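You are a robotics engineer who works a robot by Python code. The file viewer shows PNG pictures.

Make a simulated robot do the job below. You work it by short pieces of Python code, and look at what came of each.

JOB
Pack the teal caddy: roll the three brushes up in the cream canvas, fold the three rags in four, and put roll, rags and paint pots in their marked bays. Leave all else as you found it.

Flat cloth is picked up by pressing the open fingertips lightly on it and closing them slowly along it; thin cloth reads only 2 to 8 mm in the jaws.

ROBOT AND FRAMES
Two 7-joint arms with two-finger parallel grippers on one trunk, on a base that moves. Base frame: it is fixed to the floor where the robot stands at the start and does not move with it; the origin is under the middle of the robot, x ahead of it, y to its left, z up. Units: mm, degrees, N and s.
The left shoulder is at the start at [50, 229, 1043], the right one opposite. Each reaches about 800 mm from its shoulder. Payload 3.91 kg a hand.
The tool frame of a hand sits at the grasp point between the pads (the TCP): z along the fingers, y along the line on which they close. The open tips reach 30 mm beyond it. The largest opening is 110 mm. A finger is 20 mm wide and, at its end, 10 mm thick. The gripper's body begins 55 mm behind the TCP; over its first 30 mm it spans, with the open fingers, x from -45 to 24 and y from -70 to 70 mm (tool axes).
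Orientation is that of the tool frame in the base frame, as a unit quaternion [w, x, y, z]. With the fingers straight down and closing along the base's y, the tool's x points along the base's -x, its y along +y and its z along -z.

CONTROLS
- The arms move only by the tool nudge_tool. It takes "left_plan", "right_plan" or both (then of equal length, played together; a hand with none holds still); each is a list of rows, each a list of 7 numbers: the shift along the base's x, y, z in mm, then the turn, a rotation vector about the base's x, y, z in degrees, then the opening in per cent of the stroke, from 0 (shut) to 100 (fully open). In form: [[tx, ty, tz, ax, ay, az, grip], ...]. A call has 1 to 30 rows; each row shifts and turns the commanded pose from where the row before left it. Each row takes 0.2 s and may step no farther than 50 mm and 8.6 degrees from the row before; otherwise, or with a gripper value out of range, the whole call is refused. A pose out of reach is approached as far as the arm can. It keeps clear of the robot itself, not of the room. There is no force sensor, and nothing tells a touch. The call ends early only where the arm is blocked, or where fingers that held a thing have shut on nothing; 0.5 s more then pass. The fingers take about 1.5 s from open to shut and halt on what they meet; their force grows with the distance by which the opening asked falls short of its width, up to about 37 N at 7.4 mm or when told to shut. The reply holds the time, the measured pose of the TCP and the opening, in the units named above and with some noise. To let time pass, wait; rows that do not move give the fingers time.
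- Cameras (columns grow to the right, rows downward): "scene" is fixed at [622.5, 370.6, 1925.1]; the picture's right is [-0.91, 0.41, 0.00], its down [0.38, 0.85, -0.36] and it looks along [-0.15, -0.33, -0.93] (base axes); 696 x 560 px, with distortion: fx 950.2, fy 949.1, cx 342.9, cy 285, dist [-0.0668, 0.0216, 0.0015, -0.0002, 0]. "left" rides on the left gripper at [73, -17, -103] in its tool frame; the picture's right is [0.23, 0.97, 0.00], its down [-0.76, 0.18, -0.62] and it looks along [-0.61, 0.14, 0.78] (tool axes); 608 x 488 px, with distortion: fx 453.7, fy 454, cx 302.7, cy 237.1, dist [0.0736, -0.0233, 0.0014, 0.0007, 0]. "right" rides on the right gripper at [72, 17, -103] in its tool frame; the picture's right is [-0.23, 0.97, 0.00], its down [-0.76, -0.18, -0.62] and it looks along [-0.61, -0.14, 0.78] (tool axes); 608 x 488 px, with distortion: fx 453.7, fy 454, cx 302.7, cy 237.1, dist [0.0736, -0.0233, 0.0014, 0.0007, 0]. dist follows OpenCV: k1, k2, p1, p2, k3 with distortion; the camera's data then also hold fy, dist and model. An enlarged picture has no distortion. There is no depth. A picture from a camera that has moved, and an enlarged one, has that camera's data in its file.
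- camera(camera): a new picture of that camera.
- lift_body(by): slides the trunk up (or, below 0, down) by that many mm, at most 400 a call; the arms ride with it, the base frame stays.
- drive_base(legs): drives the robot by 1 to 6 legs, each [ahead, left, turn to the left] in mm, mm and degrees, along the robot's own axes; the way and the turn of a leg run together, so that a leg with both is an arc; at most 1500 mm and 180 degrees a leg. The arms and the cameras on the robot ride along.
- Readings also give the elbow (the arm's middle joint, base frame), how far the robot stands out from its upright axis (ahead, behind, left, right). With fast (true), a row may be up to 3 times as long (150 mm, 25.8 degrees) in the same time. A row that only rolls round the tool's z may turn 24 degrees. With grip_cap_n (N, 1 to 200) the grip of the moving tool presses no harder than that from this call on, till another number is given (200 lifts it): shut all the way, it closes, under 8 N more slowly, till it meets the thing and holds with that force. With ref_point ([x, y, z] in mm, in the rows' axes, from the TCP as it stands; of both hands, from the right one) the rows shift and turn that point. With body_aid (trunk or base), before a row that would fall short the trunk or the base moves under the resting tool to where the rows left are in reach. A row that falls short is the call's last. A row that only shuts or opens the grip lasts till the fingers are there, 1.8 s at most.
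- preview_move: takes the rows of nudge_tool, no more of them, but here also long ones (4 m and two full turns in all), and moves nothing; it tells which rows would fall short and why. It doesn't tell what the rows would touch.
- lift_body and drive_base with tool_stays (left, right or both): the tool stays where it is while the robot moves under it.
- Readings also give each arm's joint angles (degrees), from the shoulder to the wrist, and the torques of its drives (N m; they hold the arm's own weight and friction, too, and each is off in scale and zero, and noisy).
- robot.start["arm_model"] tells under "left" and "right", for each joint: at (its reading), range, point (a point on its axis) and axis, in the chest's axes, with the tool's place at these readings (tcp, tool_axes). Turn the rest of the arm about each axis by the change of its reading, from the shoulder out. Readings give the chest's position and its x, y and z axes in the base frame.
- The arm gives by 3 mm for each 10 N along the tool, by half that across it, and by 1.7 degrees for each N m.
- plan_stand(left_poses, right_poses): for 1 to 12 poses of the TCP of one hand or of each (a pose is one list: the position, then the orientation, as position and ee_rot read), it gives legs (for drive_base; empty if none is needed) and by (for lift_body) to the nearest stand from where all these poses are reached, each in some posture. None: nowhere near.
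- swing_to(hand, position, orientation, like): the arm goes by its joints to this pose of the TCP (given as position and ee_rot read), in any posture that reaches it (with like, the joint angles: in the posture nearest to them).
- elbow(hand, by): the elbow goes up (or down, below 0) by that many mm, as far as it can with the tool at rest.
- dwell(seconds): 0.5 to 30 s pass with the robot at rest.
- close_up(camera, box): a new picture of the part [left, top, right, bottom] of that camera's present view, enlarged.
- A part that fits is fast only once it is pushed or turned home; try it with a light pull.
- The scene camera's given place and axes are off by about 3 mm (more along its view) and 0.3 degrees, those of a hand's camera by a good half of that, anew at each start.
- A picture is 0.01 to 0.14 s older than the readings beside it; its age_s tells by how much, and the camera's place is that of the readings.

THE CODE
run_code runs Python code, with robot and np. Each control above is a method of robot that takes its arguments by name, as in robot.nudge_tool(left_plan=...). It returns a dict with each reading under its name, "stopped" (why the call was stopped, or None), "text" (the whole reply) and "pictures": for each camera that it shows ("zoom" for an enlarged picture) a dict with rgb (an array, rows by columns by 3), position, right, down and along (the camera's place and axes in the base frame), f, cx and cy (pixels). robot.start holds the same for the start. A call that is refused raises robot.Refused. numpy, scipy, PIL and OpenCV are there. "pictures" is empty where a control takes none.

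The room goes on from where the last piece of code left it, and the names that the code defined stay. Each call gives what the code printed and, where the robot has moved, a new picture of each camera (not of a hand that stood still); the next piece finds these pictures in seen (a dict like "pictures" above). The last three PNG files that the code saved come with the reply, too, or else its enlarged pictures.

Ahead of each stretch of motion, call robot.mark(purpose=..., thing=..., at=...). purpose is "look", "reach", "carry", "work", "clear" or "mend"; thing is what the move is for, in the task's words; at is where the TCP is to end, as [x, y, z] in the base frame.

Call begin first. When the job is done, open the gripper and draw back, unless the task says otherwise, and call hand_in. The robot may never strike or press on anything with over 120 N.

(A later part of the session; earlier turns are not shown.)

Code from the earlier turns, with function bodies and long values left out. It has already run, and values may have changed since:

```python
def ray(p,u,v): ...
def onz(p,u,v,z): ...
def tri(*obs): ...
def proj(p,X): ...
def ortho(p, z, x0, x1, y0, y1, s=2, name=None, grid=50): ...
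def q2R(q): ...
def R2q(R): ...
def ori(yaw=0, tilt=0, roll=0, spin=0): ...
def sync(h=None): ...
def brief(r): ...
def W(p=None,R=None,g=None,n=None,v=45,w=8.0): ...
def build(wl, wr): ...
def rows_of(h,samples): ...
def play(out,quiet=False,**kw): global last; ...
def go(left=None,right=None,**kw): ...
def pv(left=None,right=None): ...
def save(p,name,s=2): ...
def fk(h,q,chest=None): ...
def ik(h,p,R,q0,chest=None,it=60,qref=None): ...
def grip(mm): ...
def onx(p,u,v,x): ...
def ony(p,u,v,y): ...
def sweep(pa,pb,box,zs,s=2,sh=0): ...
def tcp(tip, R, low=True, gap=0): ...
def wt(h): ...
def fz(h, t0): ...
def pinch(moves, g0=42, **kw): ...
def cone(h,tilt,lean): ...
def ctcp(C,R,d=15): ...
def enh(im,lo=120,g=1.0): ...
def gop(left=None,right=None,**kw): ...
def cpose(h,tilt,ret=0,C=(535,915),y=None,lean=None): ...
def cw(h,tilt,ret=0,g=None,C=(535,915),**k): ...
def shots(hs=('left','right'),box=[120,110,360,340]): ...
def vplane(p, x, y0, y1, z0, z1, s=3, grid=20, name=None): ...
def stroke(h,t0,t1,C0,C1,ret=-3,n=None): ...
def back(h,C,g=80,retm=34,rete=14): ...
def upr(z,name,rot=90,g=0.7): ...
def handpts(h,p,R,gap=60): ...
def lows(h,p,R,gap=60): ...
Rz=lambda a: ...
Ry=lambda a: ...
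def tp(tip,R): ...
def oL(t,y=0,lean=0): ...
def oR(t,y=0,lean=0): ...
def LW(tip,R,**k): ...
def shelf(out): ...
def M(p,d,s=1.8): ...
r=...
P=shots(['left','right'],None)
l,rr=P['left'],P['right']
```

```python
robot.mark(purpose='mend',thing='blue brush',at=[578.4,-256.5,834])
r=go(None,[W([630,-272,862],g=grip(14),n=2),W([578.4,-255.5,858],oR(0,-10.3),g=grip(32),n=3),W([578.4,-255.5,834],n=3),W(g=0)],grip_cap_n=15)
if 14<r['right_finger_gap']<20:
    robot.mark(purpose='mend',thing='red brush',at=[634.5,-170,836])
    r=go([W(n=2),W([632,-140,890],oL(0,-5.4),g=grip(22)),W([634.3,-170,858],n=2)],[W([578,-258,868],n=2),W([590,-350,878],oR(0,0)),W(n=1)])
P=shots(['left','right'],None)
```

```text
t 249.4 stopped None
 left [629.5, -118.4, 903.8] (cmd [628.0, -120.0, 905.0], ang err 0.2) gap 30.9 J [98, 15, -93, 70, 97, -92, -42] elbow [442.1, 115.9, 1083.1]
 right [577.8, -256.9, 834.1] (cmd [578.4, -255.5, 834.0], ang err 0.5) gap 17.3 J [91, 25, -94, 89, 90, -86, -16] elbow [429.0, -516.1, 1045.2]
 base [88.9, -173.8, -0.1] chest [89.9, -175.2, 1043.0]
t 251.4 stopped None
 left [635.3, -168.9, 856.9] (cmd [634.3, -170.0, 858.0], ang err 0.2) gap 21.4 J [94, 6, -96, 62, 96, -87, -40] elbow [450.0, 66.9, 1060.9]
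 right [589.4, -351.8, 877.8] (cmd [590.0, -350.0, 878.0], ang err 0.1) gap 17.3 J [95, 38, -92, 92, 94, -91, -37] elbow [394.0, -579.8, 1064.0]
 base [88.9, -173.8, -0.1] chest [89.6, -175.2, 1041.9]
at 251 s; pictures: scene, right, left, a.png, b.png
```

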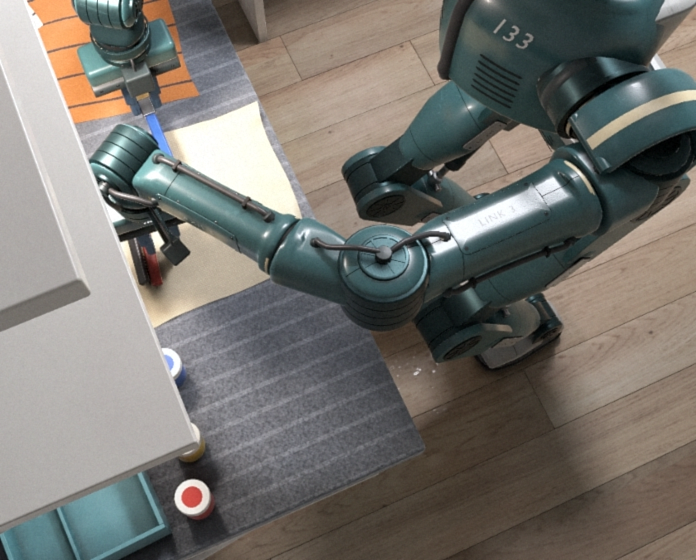

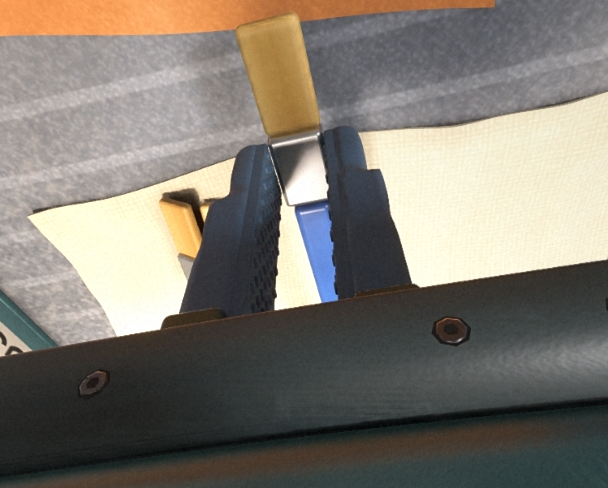

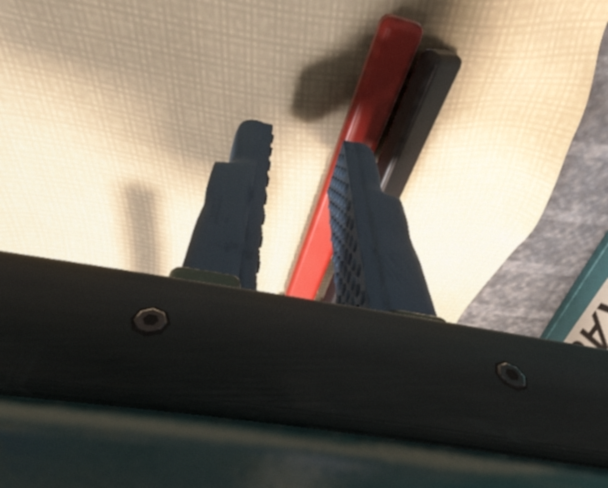

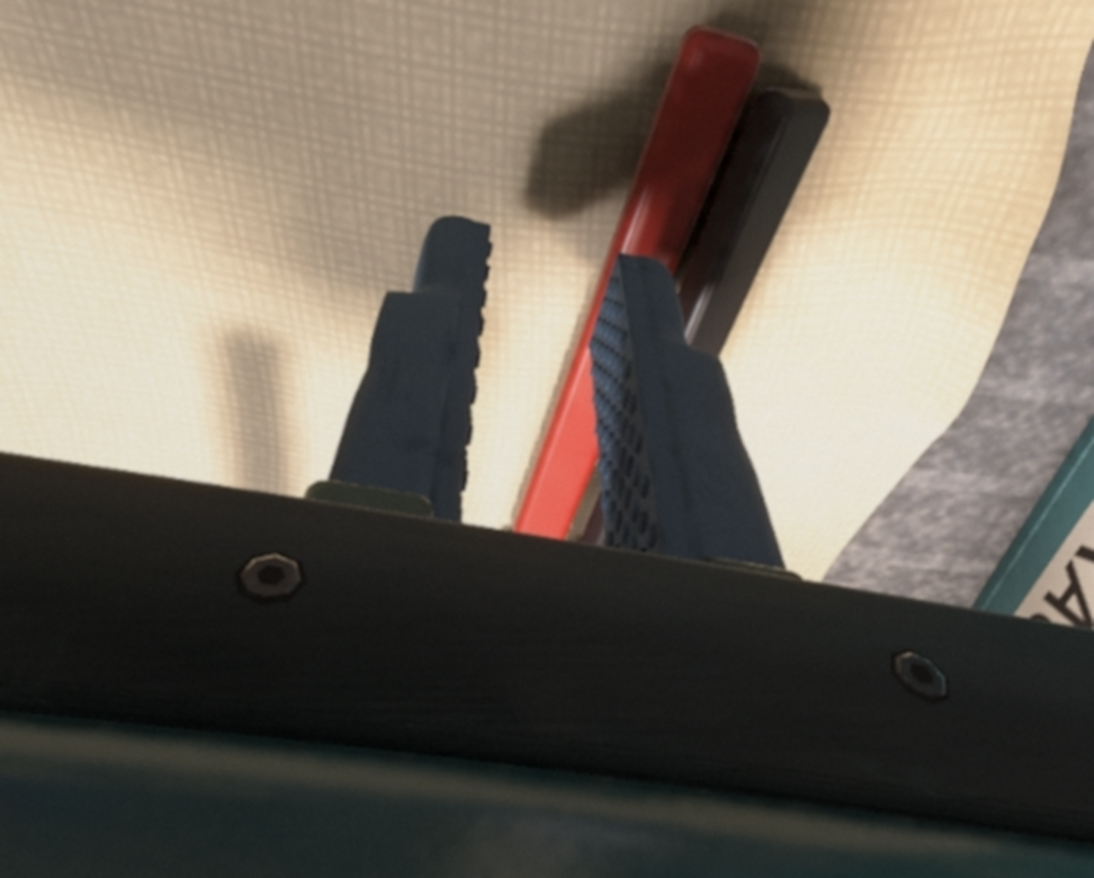

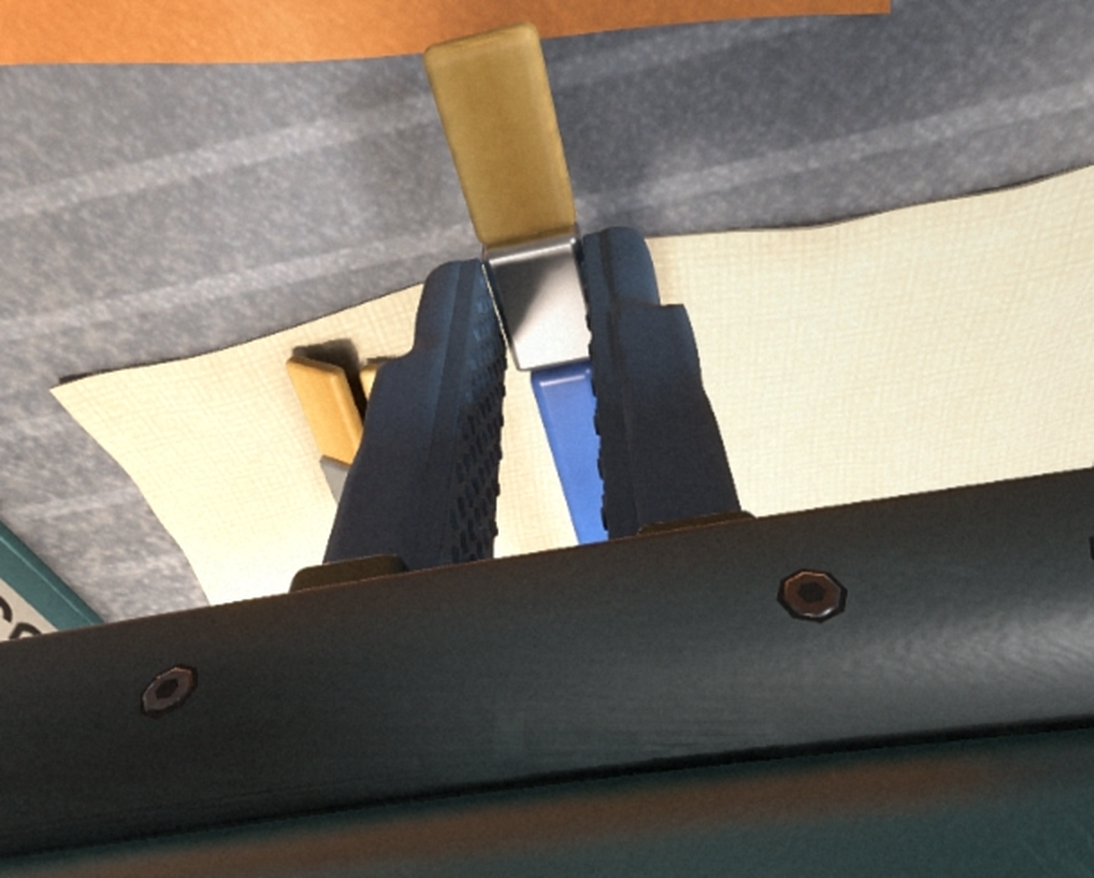

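```python
P=shots(['left','right'],[100,180,260,320])
l,rr=P['left'],P['right']
M(l,dict(red_end=(722,40,812),red_h=(545,533,812),blk_end=(803,97,812),blk_h=(712,330,812)))
M(rr,dict(blk_head=(315,362,812),blk_f=(340,460,812),red_head=(375,368,808)))
```

```text
red_end [ 659.4 -126.7  812. ]
red_h [ 645.5 -246.5  812. ]
blk_end [ 675.7 -133.8  812. ]
blk_h [ 672.4 -181.5  812. ]
blk_head [ 654.  -324.7  812. ]
blk_f [ 660.1 -293.   812. ]
red_head [ 641.7 -317.3  808. ]
at 251 s; pictures: a.png, b.png, c.png
```

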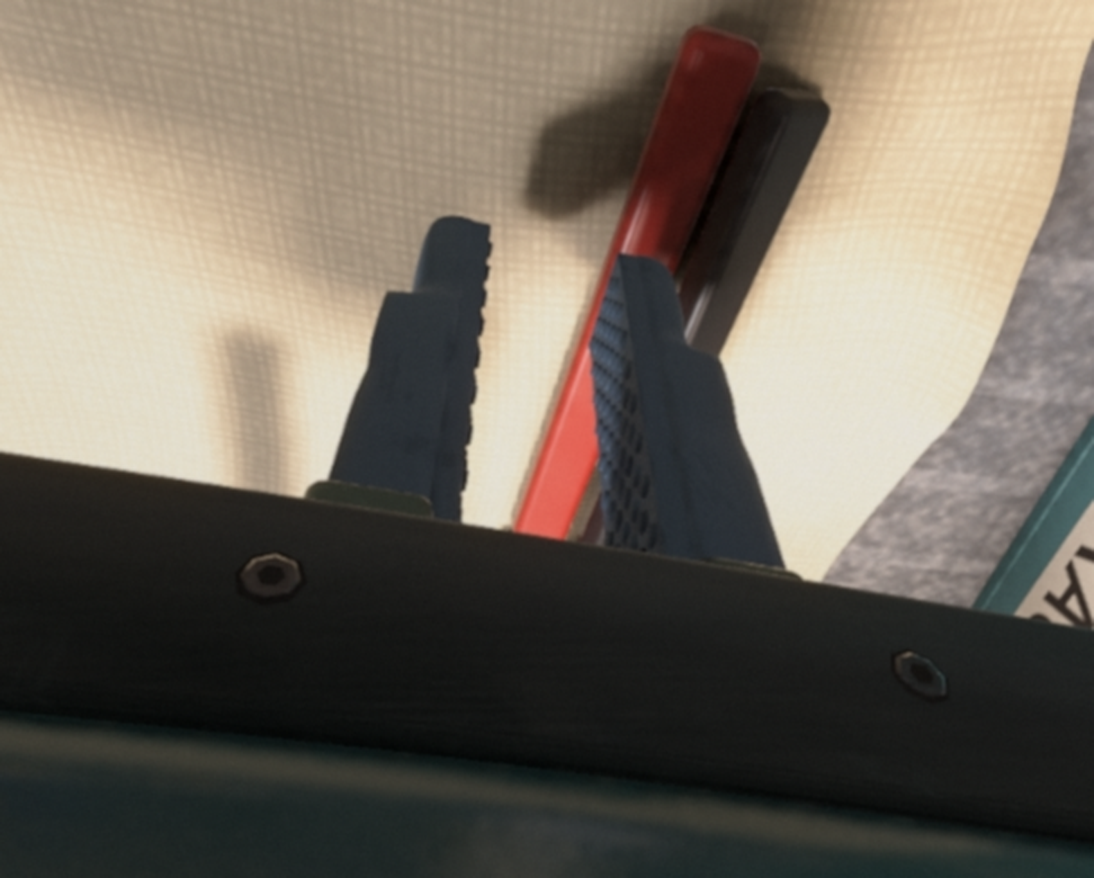

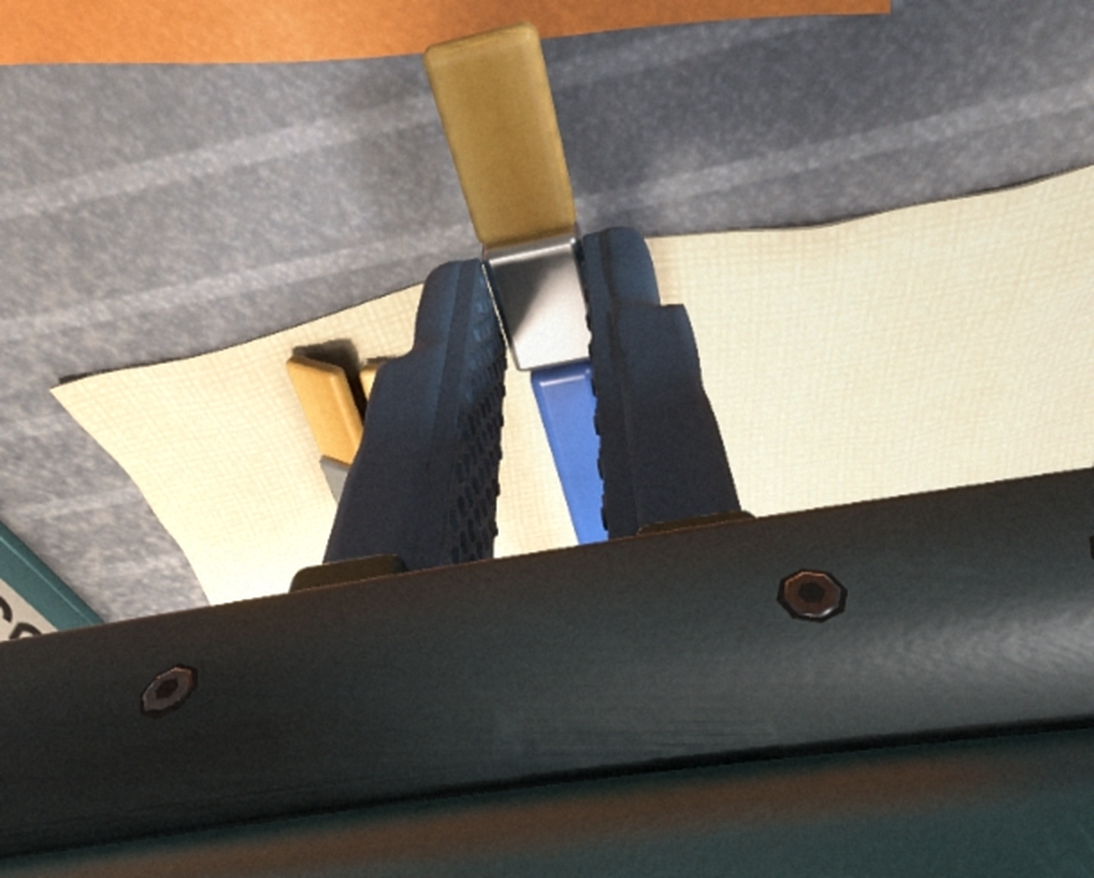

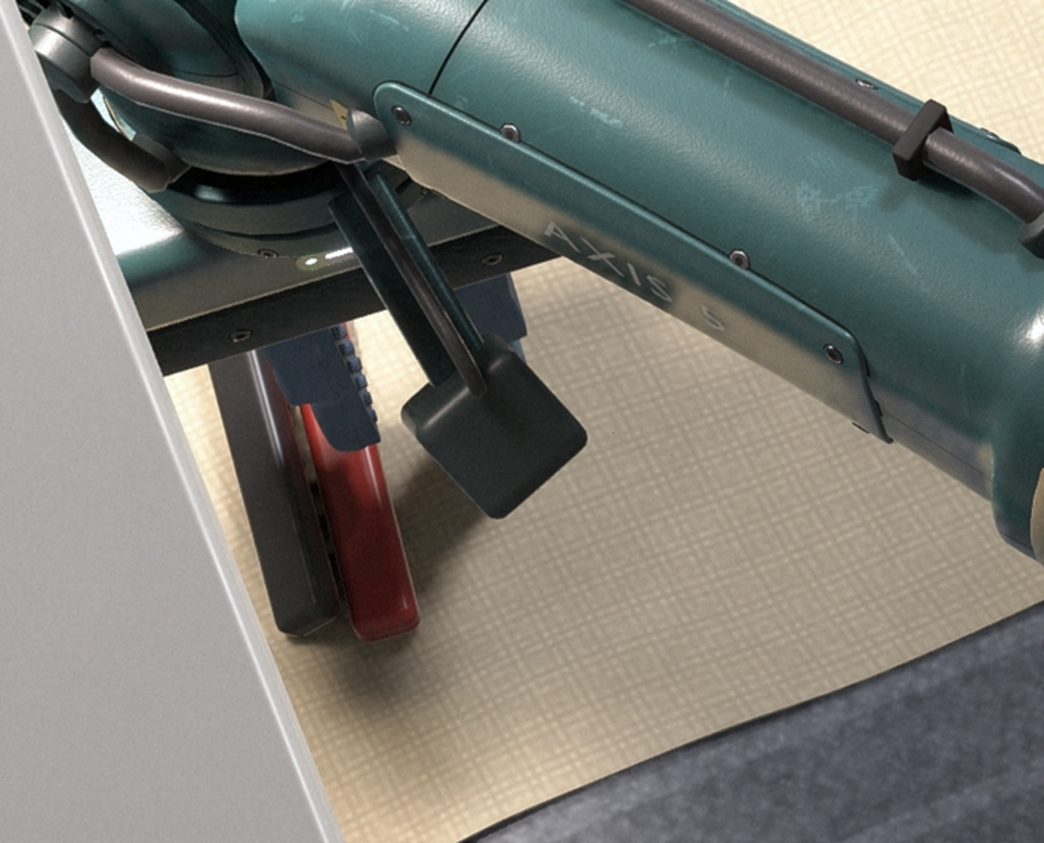

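```python
robot.mark(purpose='mend',thing='red and black brushes',at=[657,-215,836])
r=go([W([656.5,-214,856],oL(0,-6.7),g=grip(48),n=3),W([656.5,-215,835.5],n=3),W(g=0)],[W([600,-385,878],n=3)],grip_cap_n=8)
P=shots(['left'],None)
```

```text
t 254.5 stopped None
 left [657.7, -213.4, 834.5] (cmd [656.5, -215.0, 835.5], ang err 0.2) gap 31.3 J [90, -6, -95, 42, 94, -87, -48] elbow [446.1, -1.0, 1041.0]
 right [600.1, -386.6, 877.8] (cmd [600.0, -385.0, 878.0], ang err 0.2) gap 17.3 J [95, 42, -92, 89, 93, -91, -42] elbow [383.9, -594.9, 1061.0]
 base [88.9, -173.8, -0.1] chest [89.6, -175.1, 1041.9]
at 255 s; pictures: scene, right, left, a.png
```

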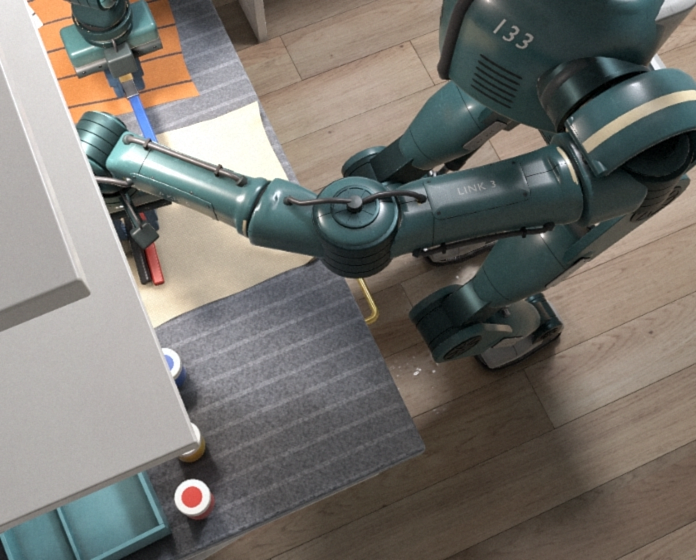

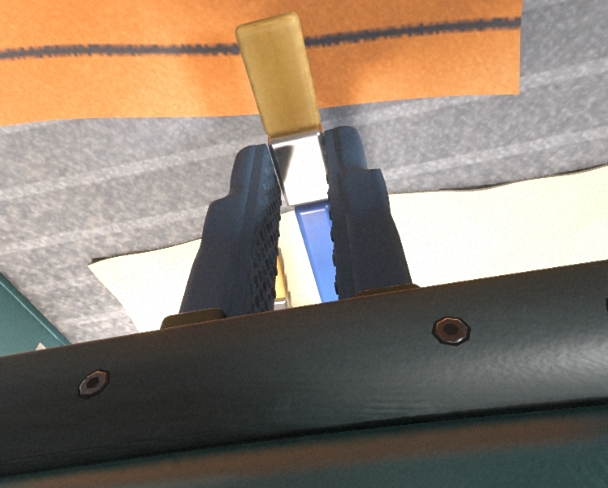

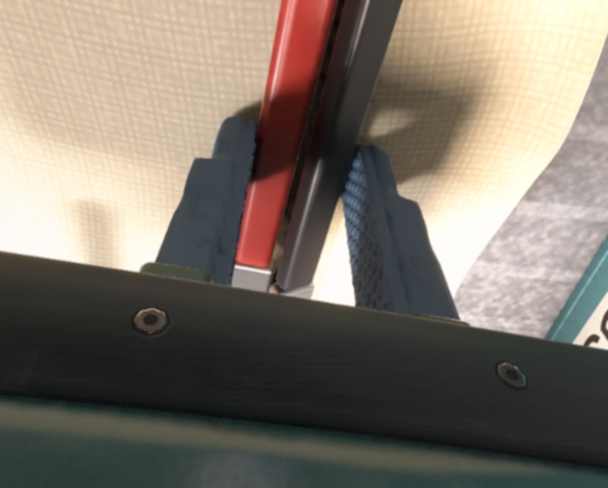

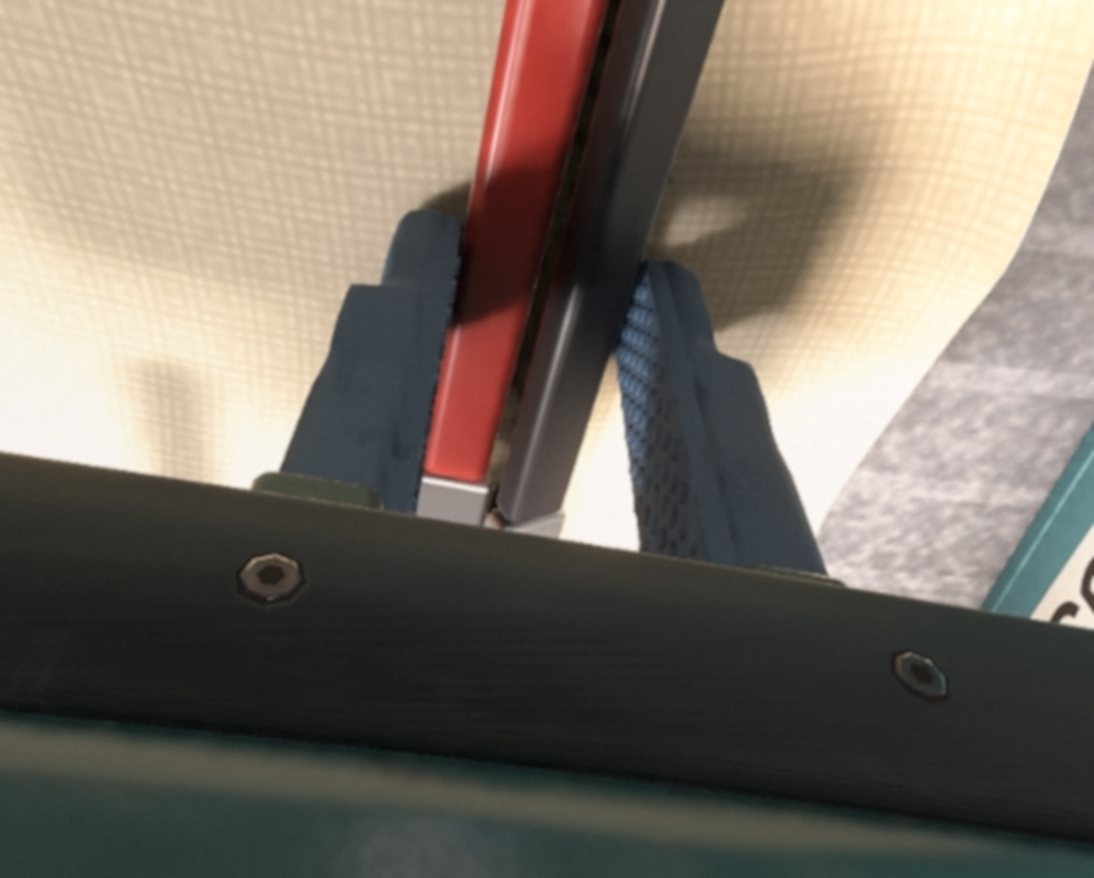

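```python
robot.mark(purpose='mend',thing='red and black brushes',at=[632,-192,835.5])
r=go([W([655,-212,842],n=2),W([632,-193,842],oL(0,0),n=4),W([632,-193,835.5],n=2),W(g=grip(42)),W(n=1),W([632,-190,865],n=2)],None,quiet=True)
robot.mark(purpose='mend',thing='blue brush',at=[636,-256,868])
r=gop([W([665,-100,900],oL(4,0),g=grip(34),v=35),W([680,-85,900],n=3)],[W(n=1),W([636,-256,868],v=35)])
P=shots(['left','right'],[100,130,300,330])
```

```text
7 rows; every row is in reach
t 259.4 stopped None
 left [681.1, -83.9, 898.9] (cmd [680.0, -85.0, 900.0], ang err 0.4) gap 35.4 J [97, 15, -95, 60, 95, -88, -45] elbow [441.8, 114.1, 1080.0]
 right [635.8, -257.7, 868.0] (cmd [636.0, -256.0, 868.0], ang err 0.4) gap 17.3 J [93, 19, -93, 72, 93, -89, -37] elbow [439.0, -485.0, 1059.8]
 base [88.9, -173.8, -0.1] chest [89.6, -175.6, 1043.0]
at 259 s; pictures: scene, right, left, a.png, b.png, c.png
```

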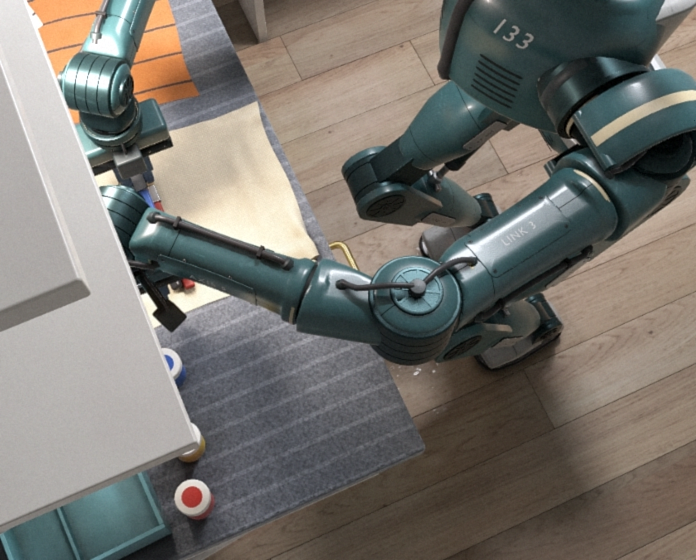

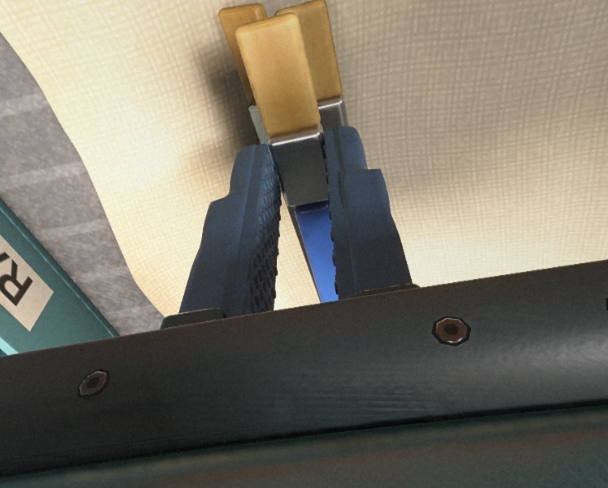

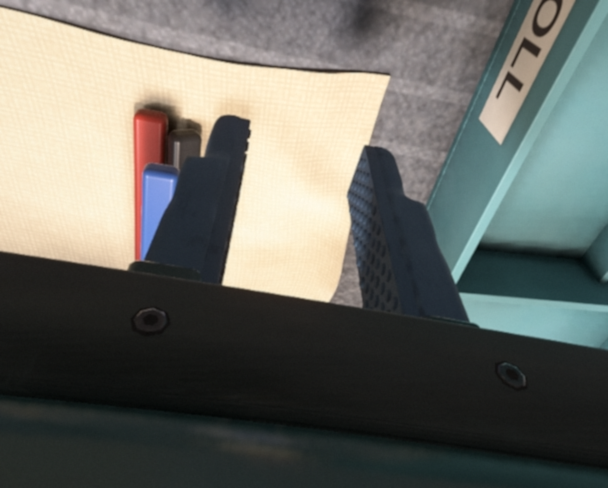

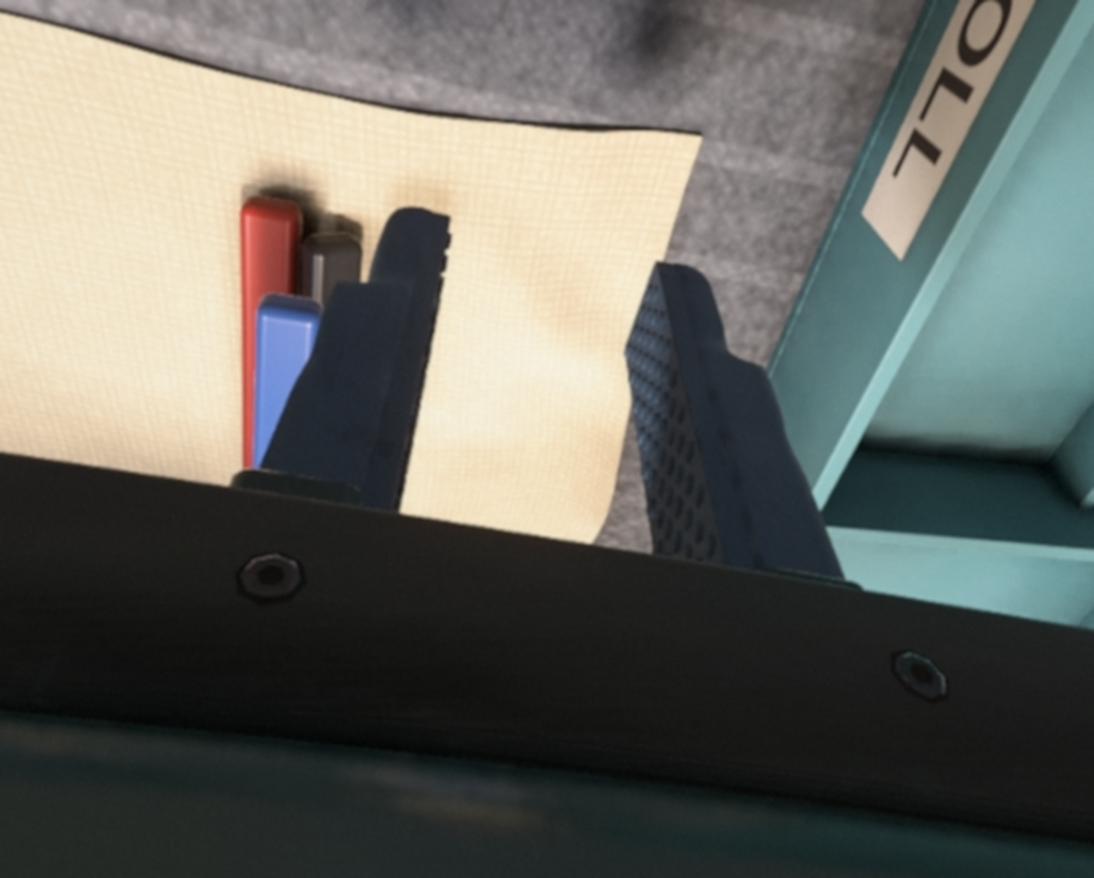

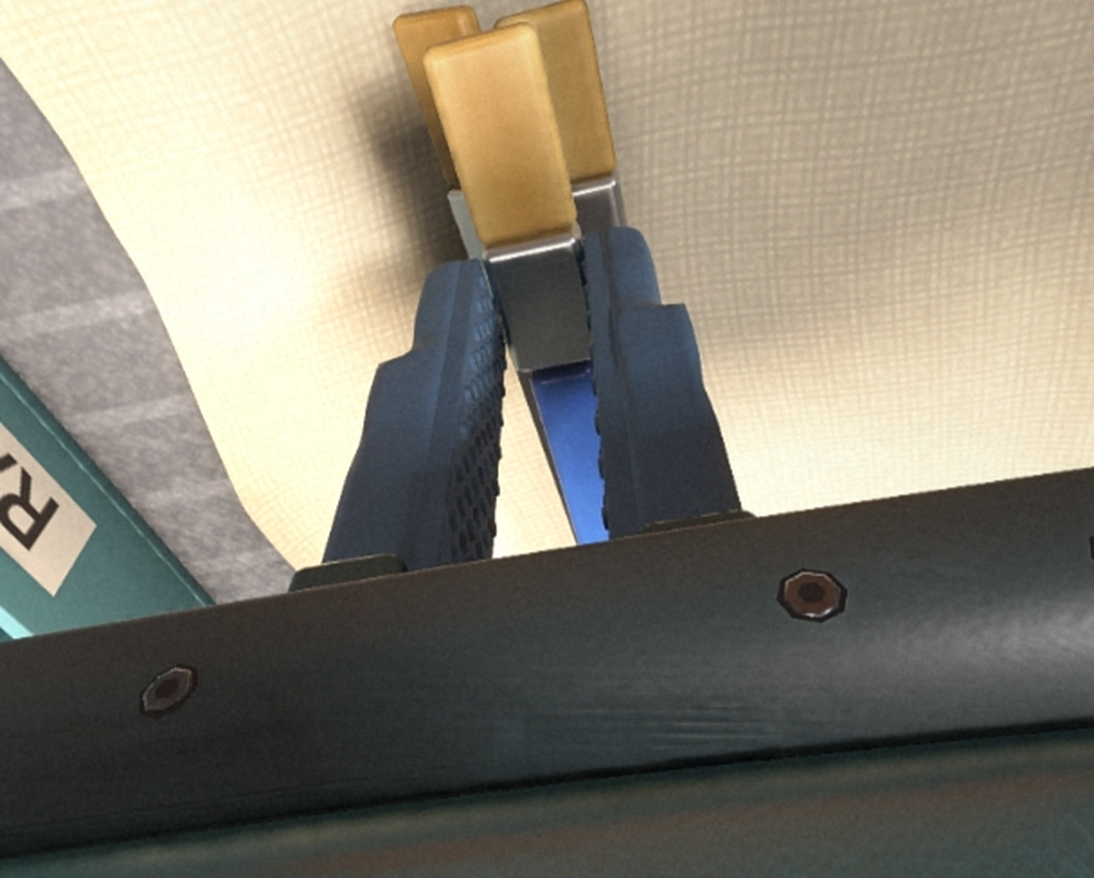

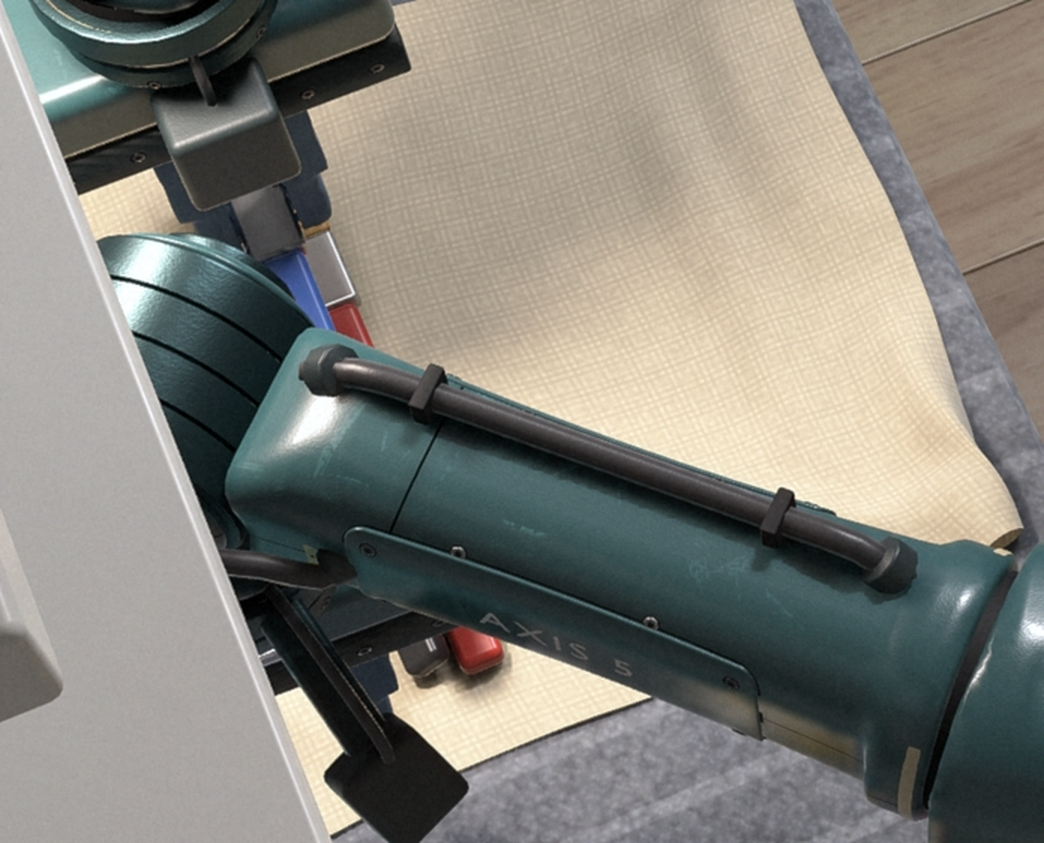

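```python
l,rr=P['left'],P['right']
M(l,dict(red_end=(272,206,813),blk_end=(333,240,813),blue_end=(290,303,846),farL=(702,134,802),side=(480,118,802),f=(668,262,802)))
M(rr,dict(red_head=(540,12,809),blk_head=(435,12,810),blue_head=(480,38,843),red_fer=(600,178,811),blk_fer=(449,190,810)))
```

```text
red_end [ 624.8 -104.6  813. ]
blk_end [ 639.1 -110.6  813. ]
blue_end [ 634.4 -109.6  846. ]
farL [723.8 -71.  802. ]
side [669.9 -78.  802. ]
f [ 726.7 -105.6  802. ]
red_head [ 627.3 -296.2  809. ]
blk_head [ 645.6 -300.5  810. ]
blue_head [ 634.6 -301.7  843. ]
red_fer [ 622.3 -264.7  811. ]
blk_fer [ 653.  -268.8  810. ]
at 259 s; pictures: none, as the robot has not moved
```

```python
robot.mark(purpose='mend',thing='blue brush',at=[637,-254,848])
r=go(None,[W([637.2,-253.8,855],oR(0,1.1),n=2),W([637.2,-253.8,847.5],n=2),W(g=grip(26)),W(n=1),W([640,-258,876],g=grip(30),n=2)],quiet=True)
robot.mark(purpose='reach',thing='cream canvas',at=[700,-85,845])
r=gop([W([699,-86,870],oL(0,0),g=grip(31),n=3),W([699,-86,848],n=2)],[W([706,-314,870],oR(0,0),g=grip(31),n=3),W([707,-315,848],n=2)],grip_cap_n=200)
P=shots(['left','right'],[100,130,300,330])
```

```text
5 rows; every row is in reach
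t 263.3 stopped None
 left [699.8, -84.5, 847.7] (cmd [699.0, -86.0, 848.0], ang err 0.4) gap 32.3 J [91, 9, -95, 47, 94, -87, -52] elbow [448.9, 82.8, 1050.0]
 right [706.7, -316.7, 847.7] (cmd [707.0, -315.0, 848.0], ang err 0.5) gap 29.6 J [90, 15, -92, 48, 91, -88, -57] elbow [444.0, -464.0, 1046.0]
 base [88.9, -173.8, -0.1] chest [89.7, -175.3, 1045.6]
at 263 s; pictures: scene, right, left, a.png, b.png, c.png
```

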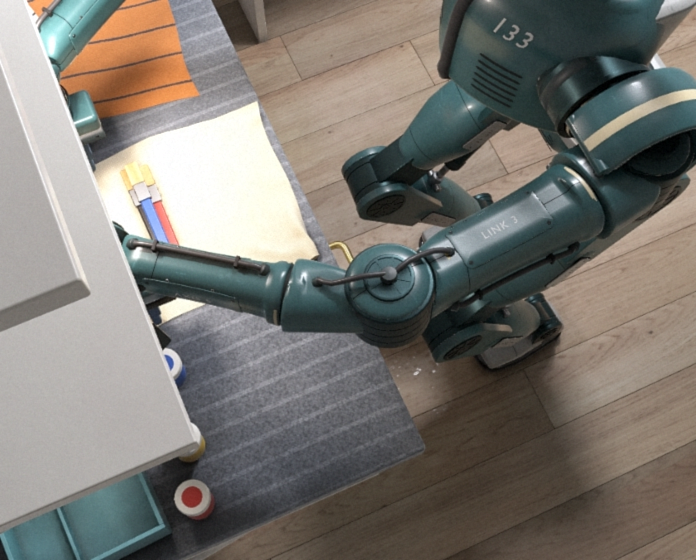

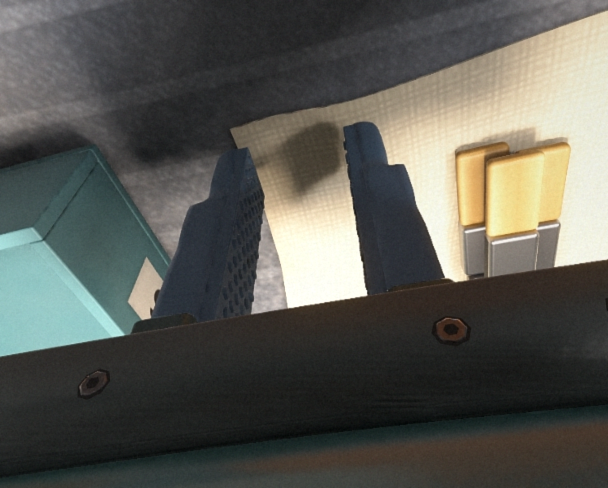

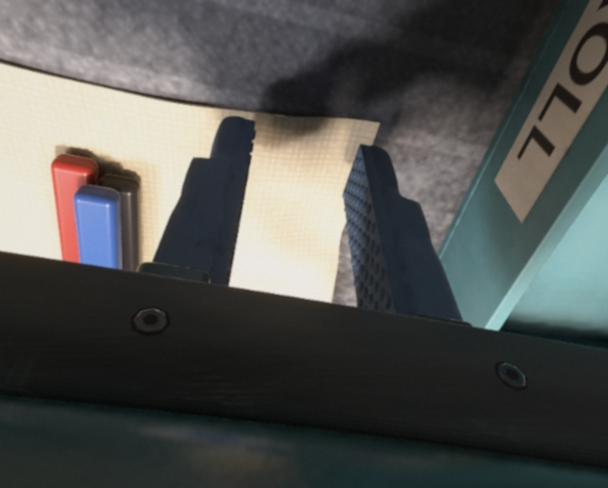

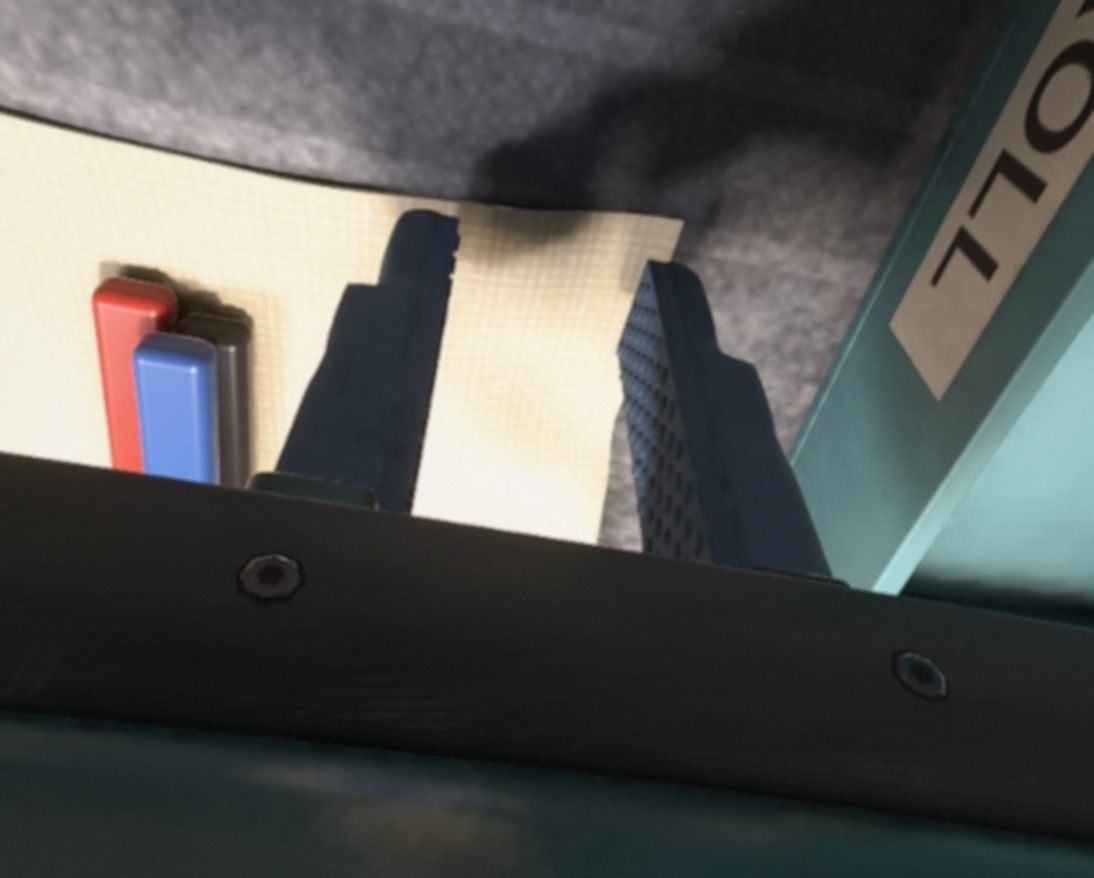

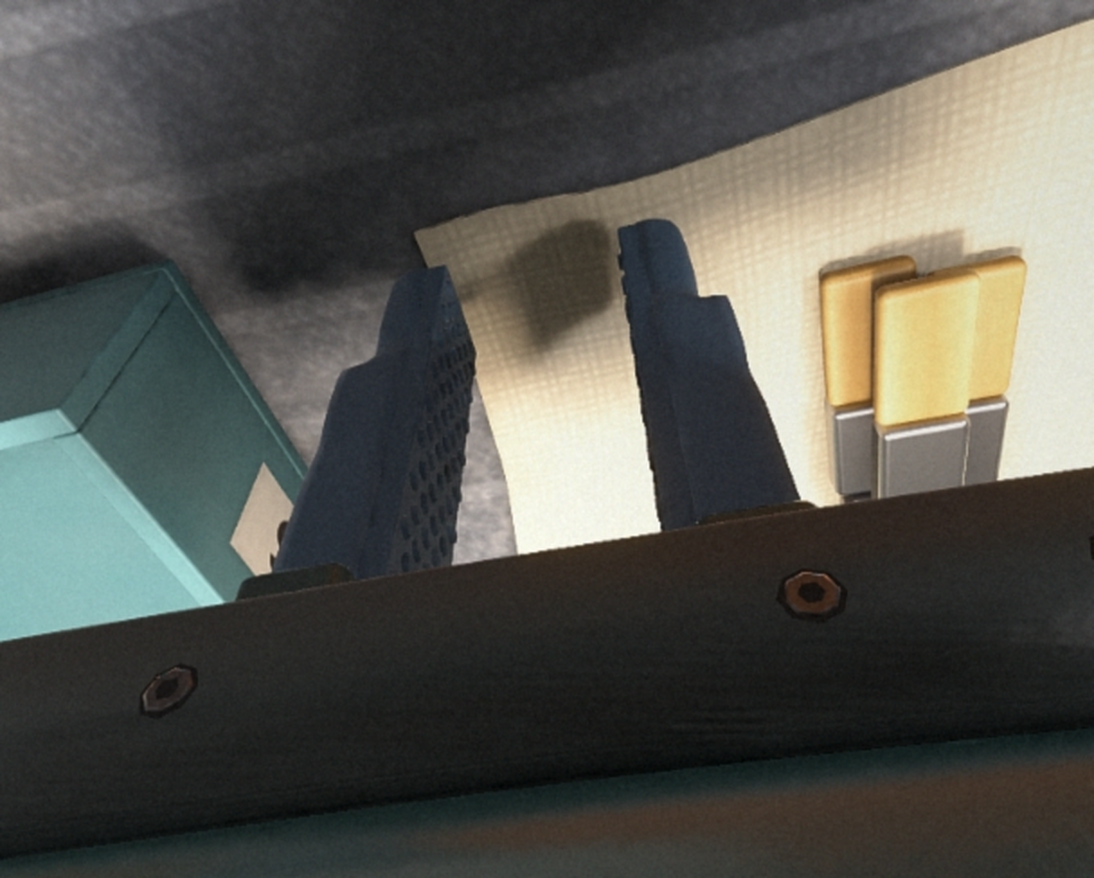

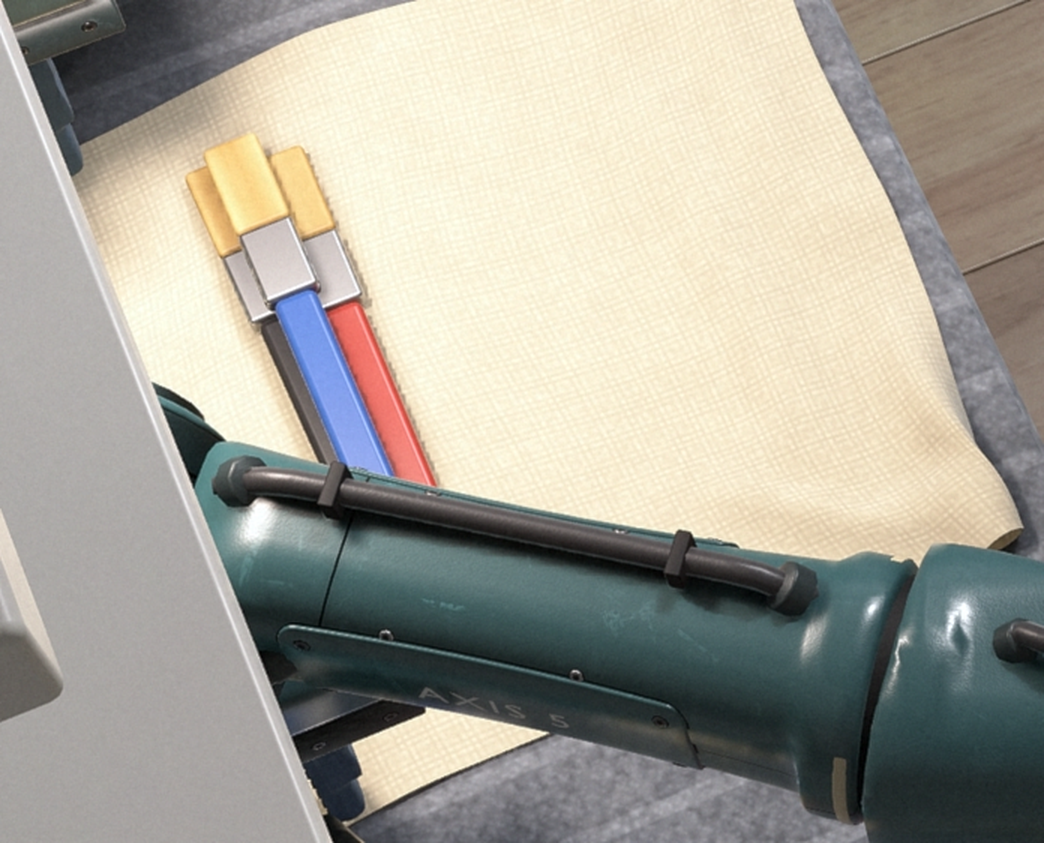

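```python
l,rr=P['left'],P['right']
M(l,dict(farL=(684,220,802),blk=(215,322,813)));M(rr,dict(farR=(416,232,800),head=(868,263,809)))
robot.mark(purpose='reach',thing='cream canvas',at=[699,-86,831])
r=go([W([699,-86,836],n=2),W([699,-86,830.8],n=2)],[W([708,-315,834],n=2),W([708,-315,828.3],n=2)])
r=pinch({'left':[-7,0,0],'right':[-7,0,0]},g0=32)
P=shots(['left','right'],None)
```

```text
farL [724.7 -72.1 802. ]
blk [ 639.7 -108.   813. ]
farR [ 730.8 -324.9  800. ]
head [ 646.4 -303.2  809. ]
t 264.8 stopped None
 left [700.2, -84.5, 834.2] (cmd [699.0, -86.0, 830.8], ang err 0.4) gap 31.3 J [90, 9, -95, 46, 93, -86, -53] elbow [449.0, 82.0, 1042.0]
 right [707.1, -317.3, 830.2] (cmd [708.0, -315.0, 828.3], ang err 0.3) gap 29.6 J [88, 14, -92, 47, 90, -87, -57] elbow [445.0, -462.0, 1036.0]
 base [88.9, -173.9, -0.1] chest [88.8, -175.4, 1045.6]
t 266.3 stopped None
 left [694.7, -84.2, 834.1] (cmd [692.0, -86.0, 830.8], ang err 0.4) gap 1.7 J [90, 10, -95, 49, 93, -86, -51] elbow [449.1, 88.9, 1042.9]
 right [701.6, -316.5, 830.2] (cmd [701.0, -315.0, 828.3], ang err 0.5) gap 1.4 J [88, 16, -92, 51, 90, -87, -55] elbow [443.1, -469.9, 1036.1]
 base [89.0, -173.8, -0.1] chest [89.3, -175.3, 1045.5]
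at 266 s; pictures: scene, right, left, a.png, b.png
```

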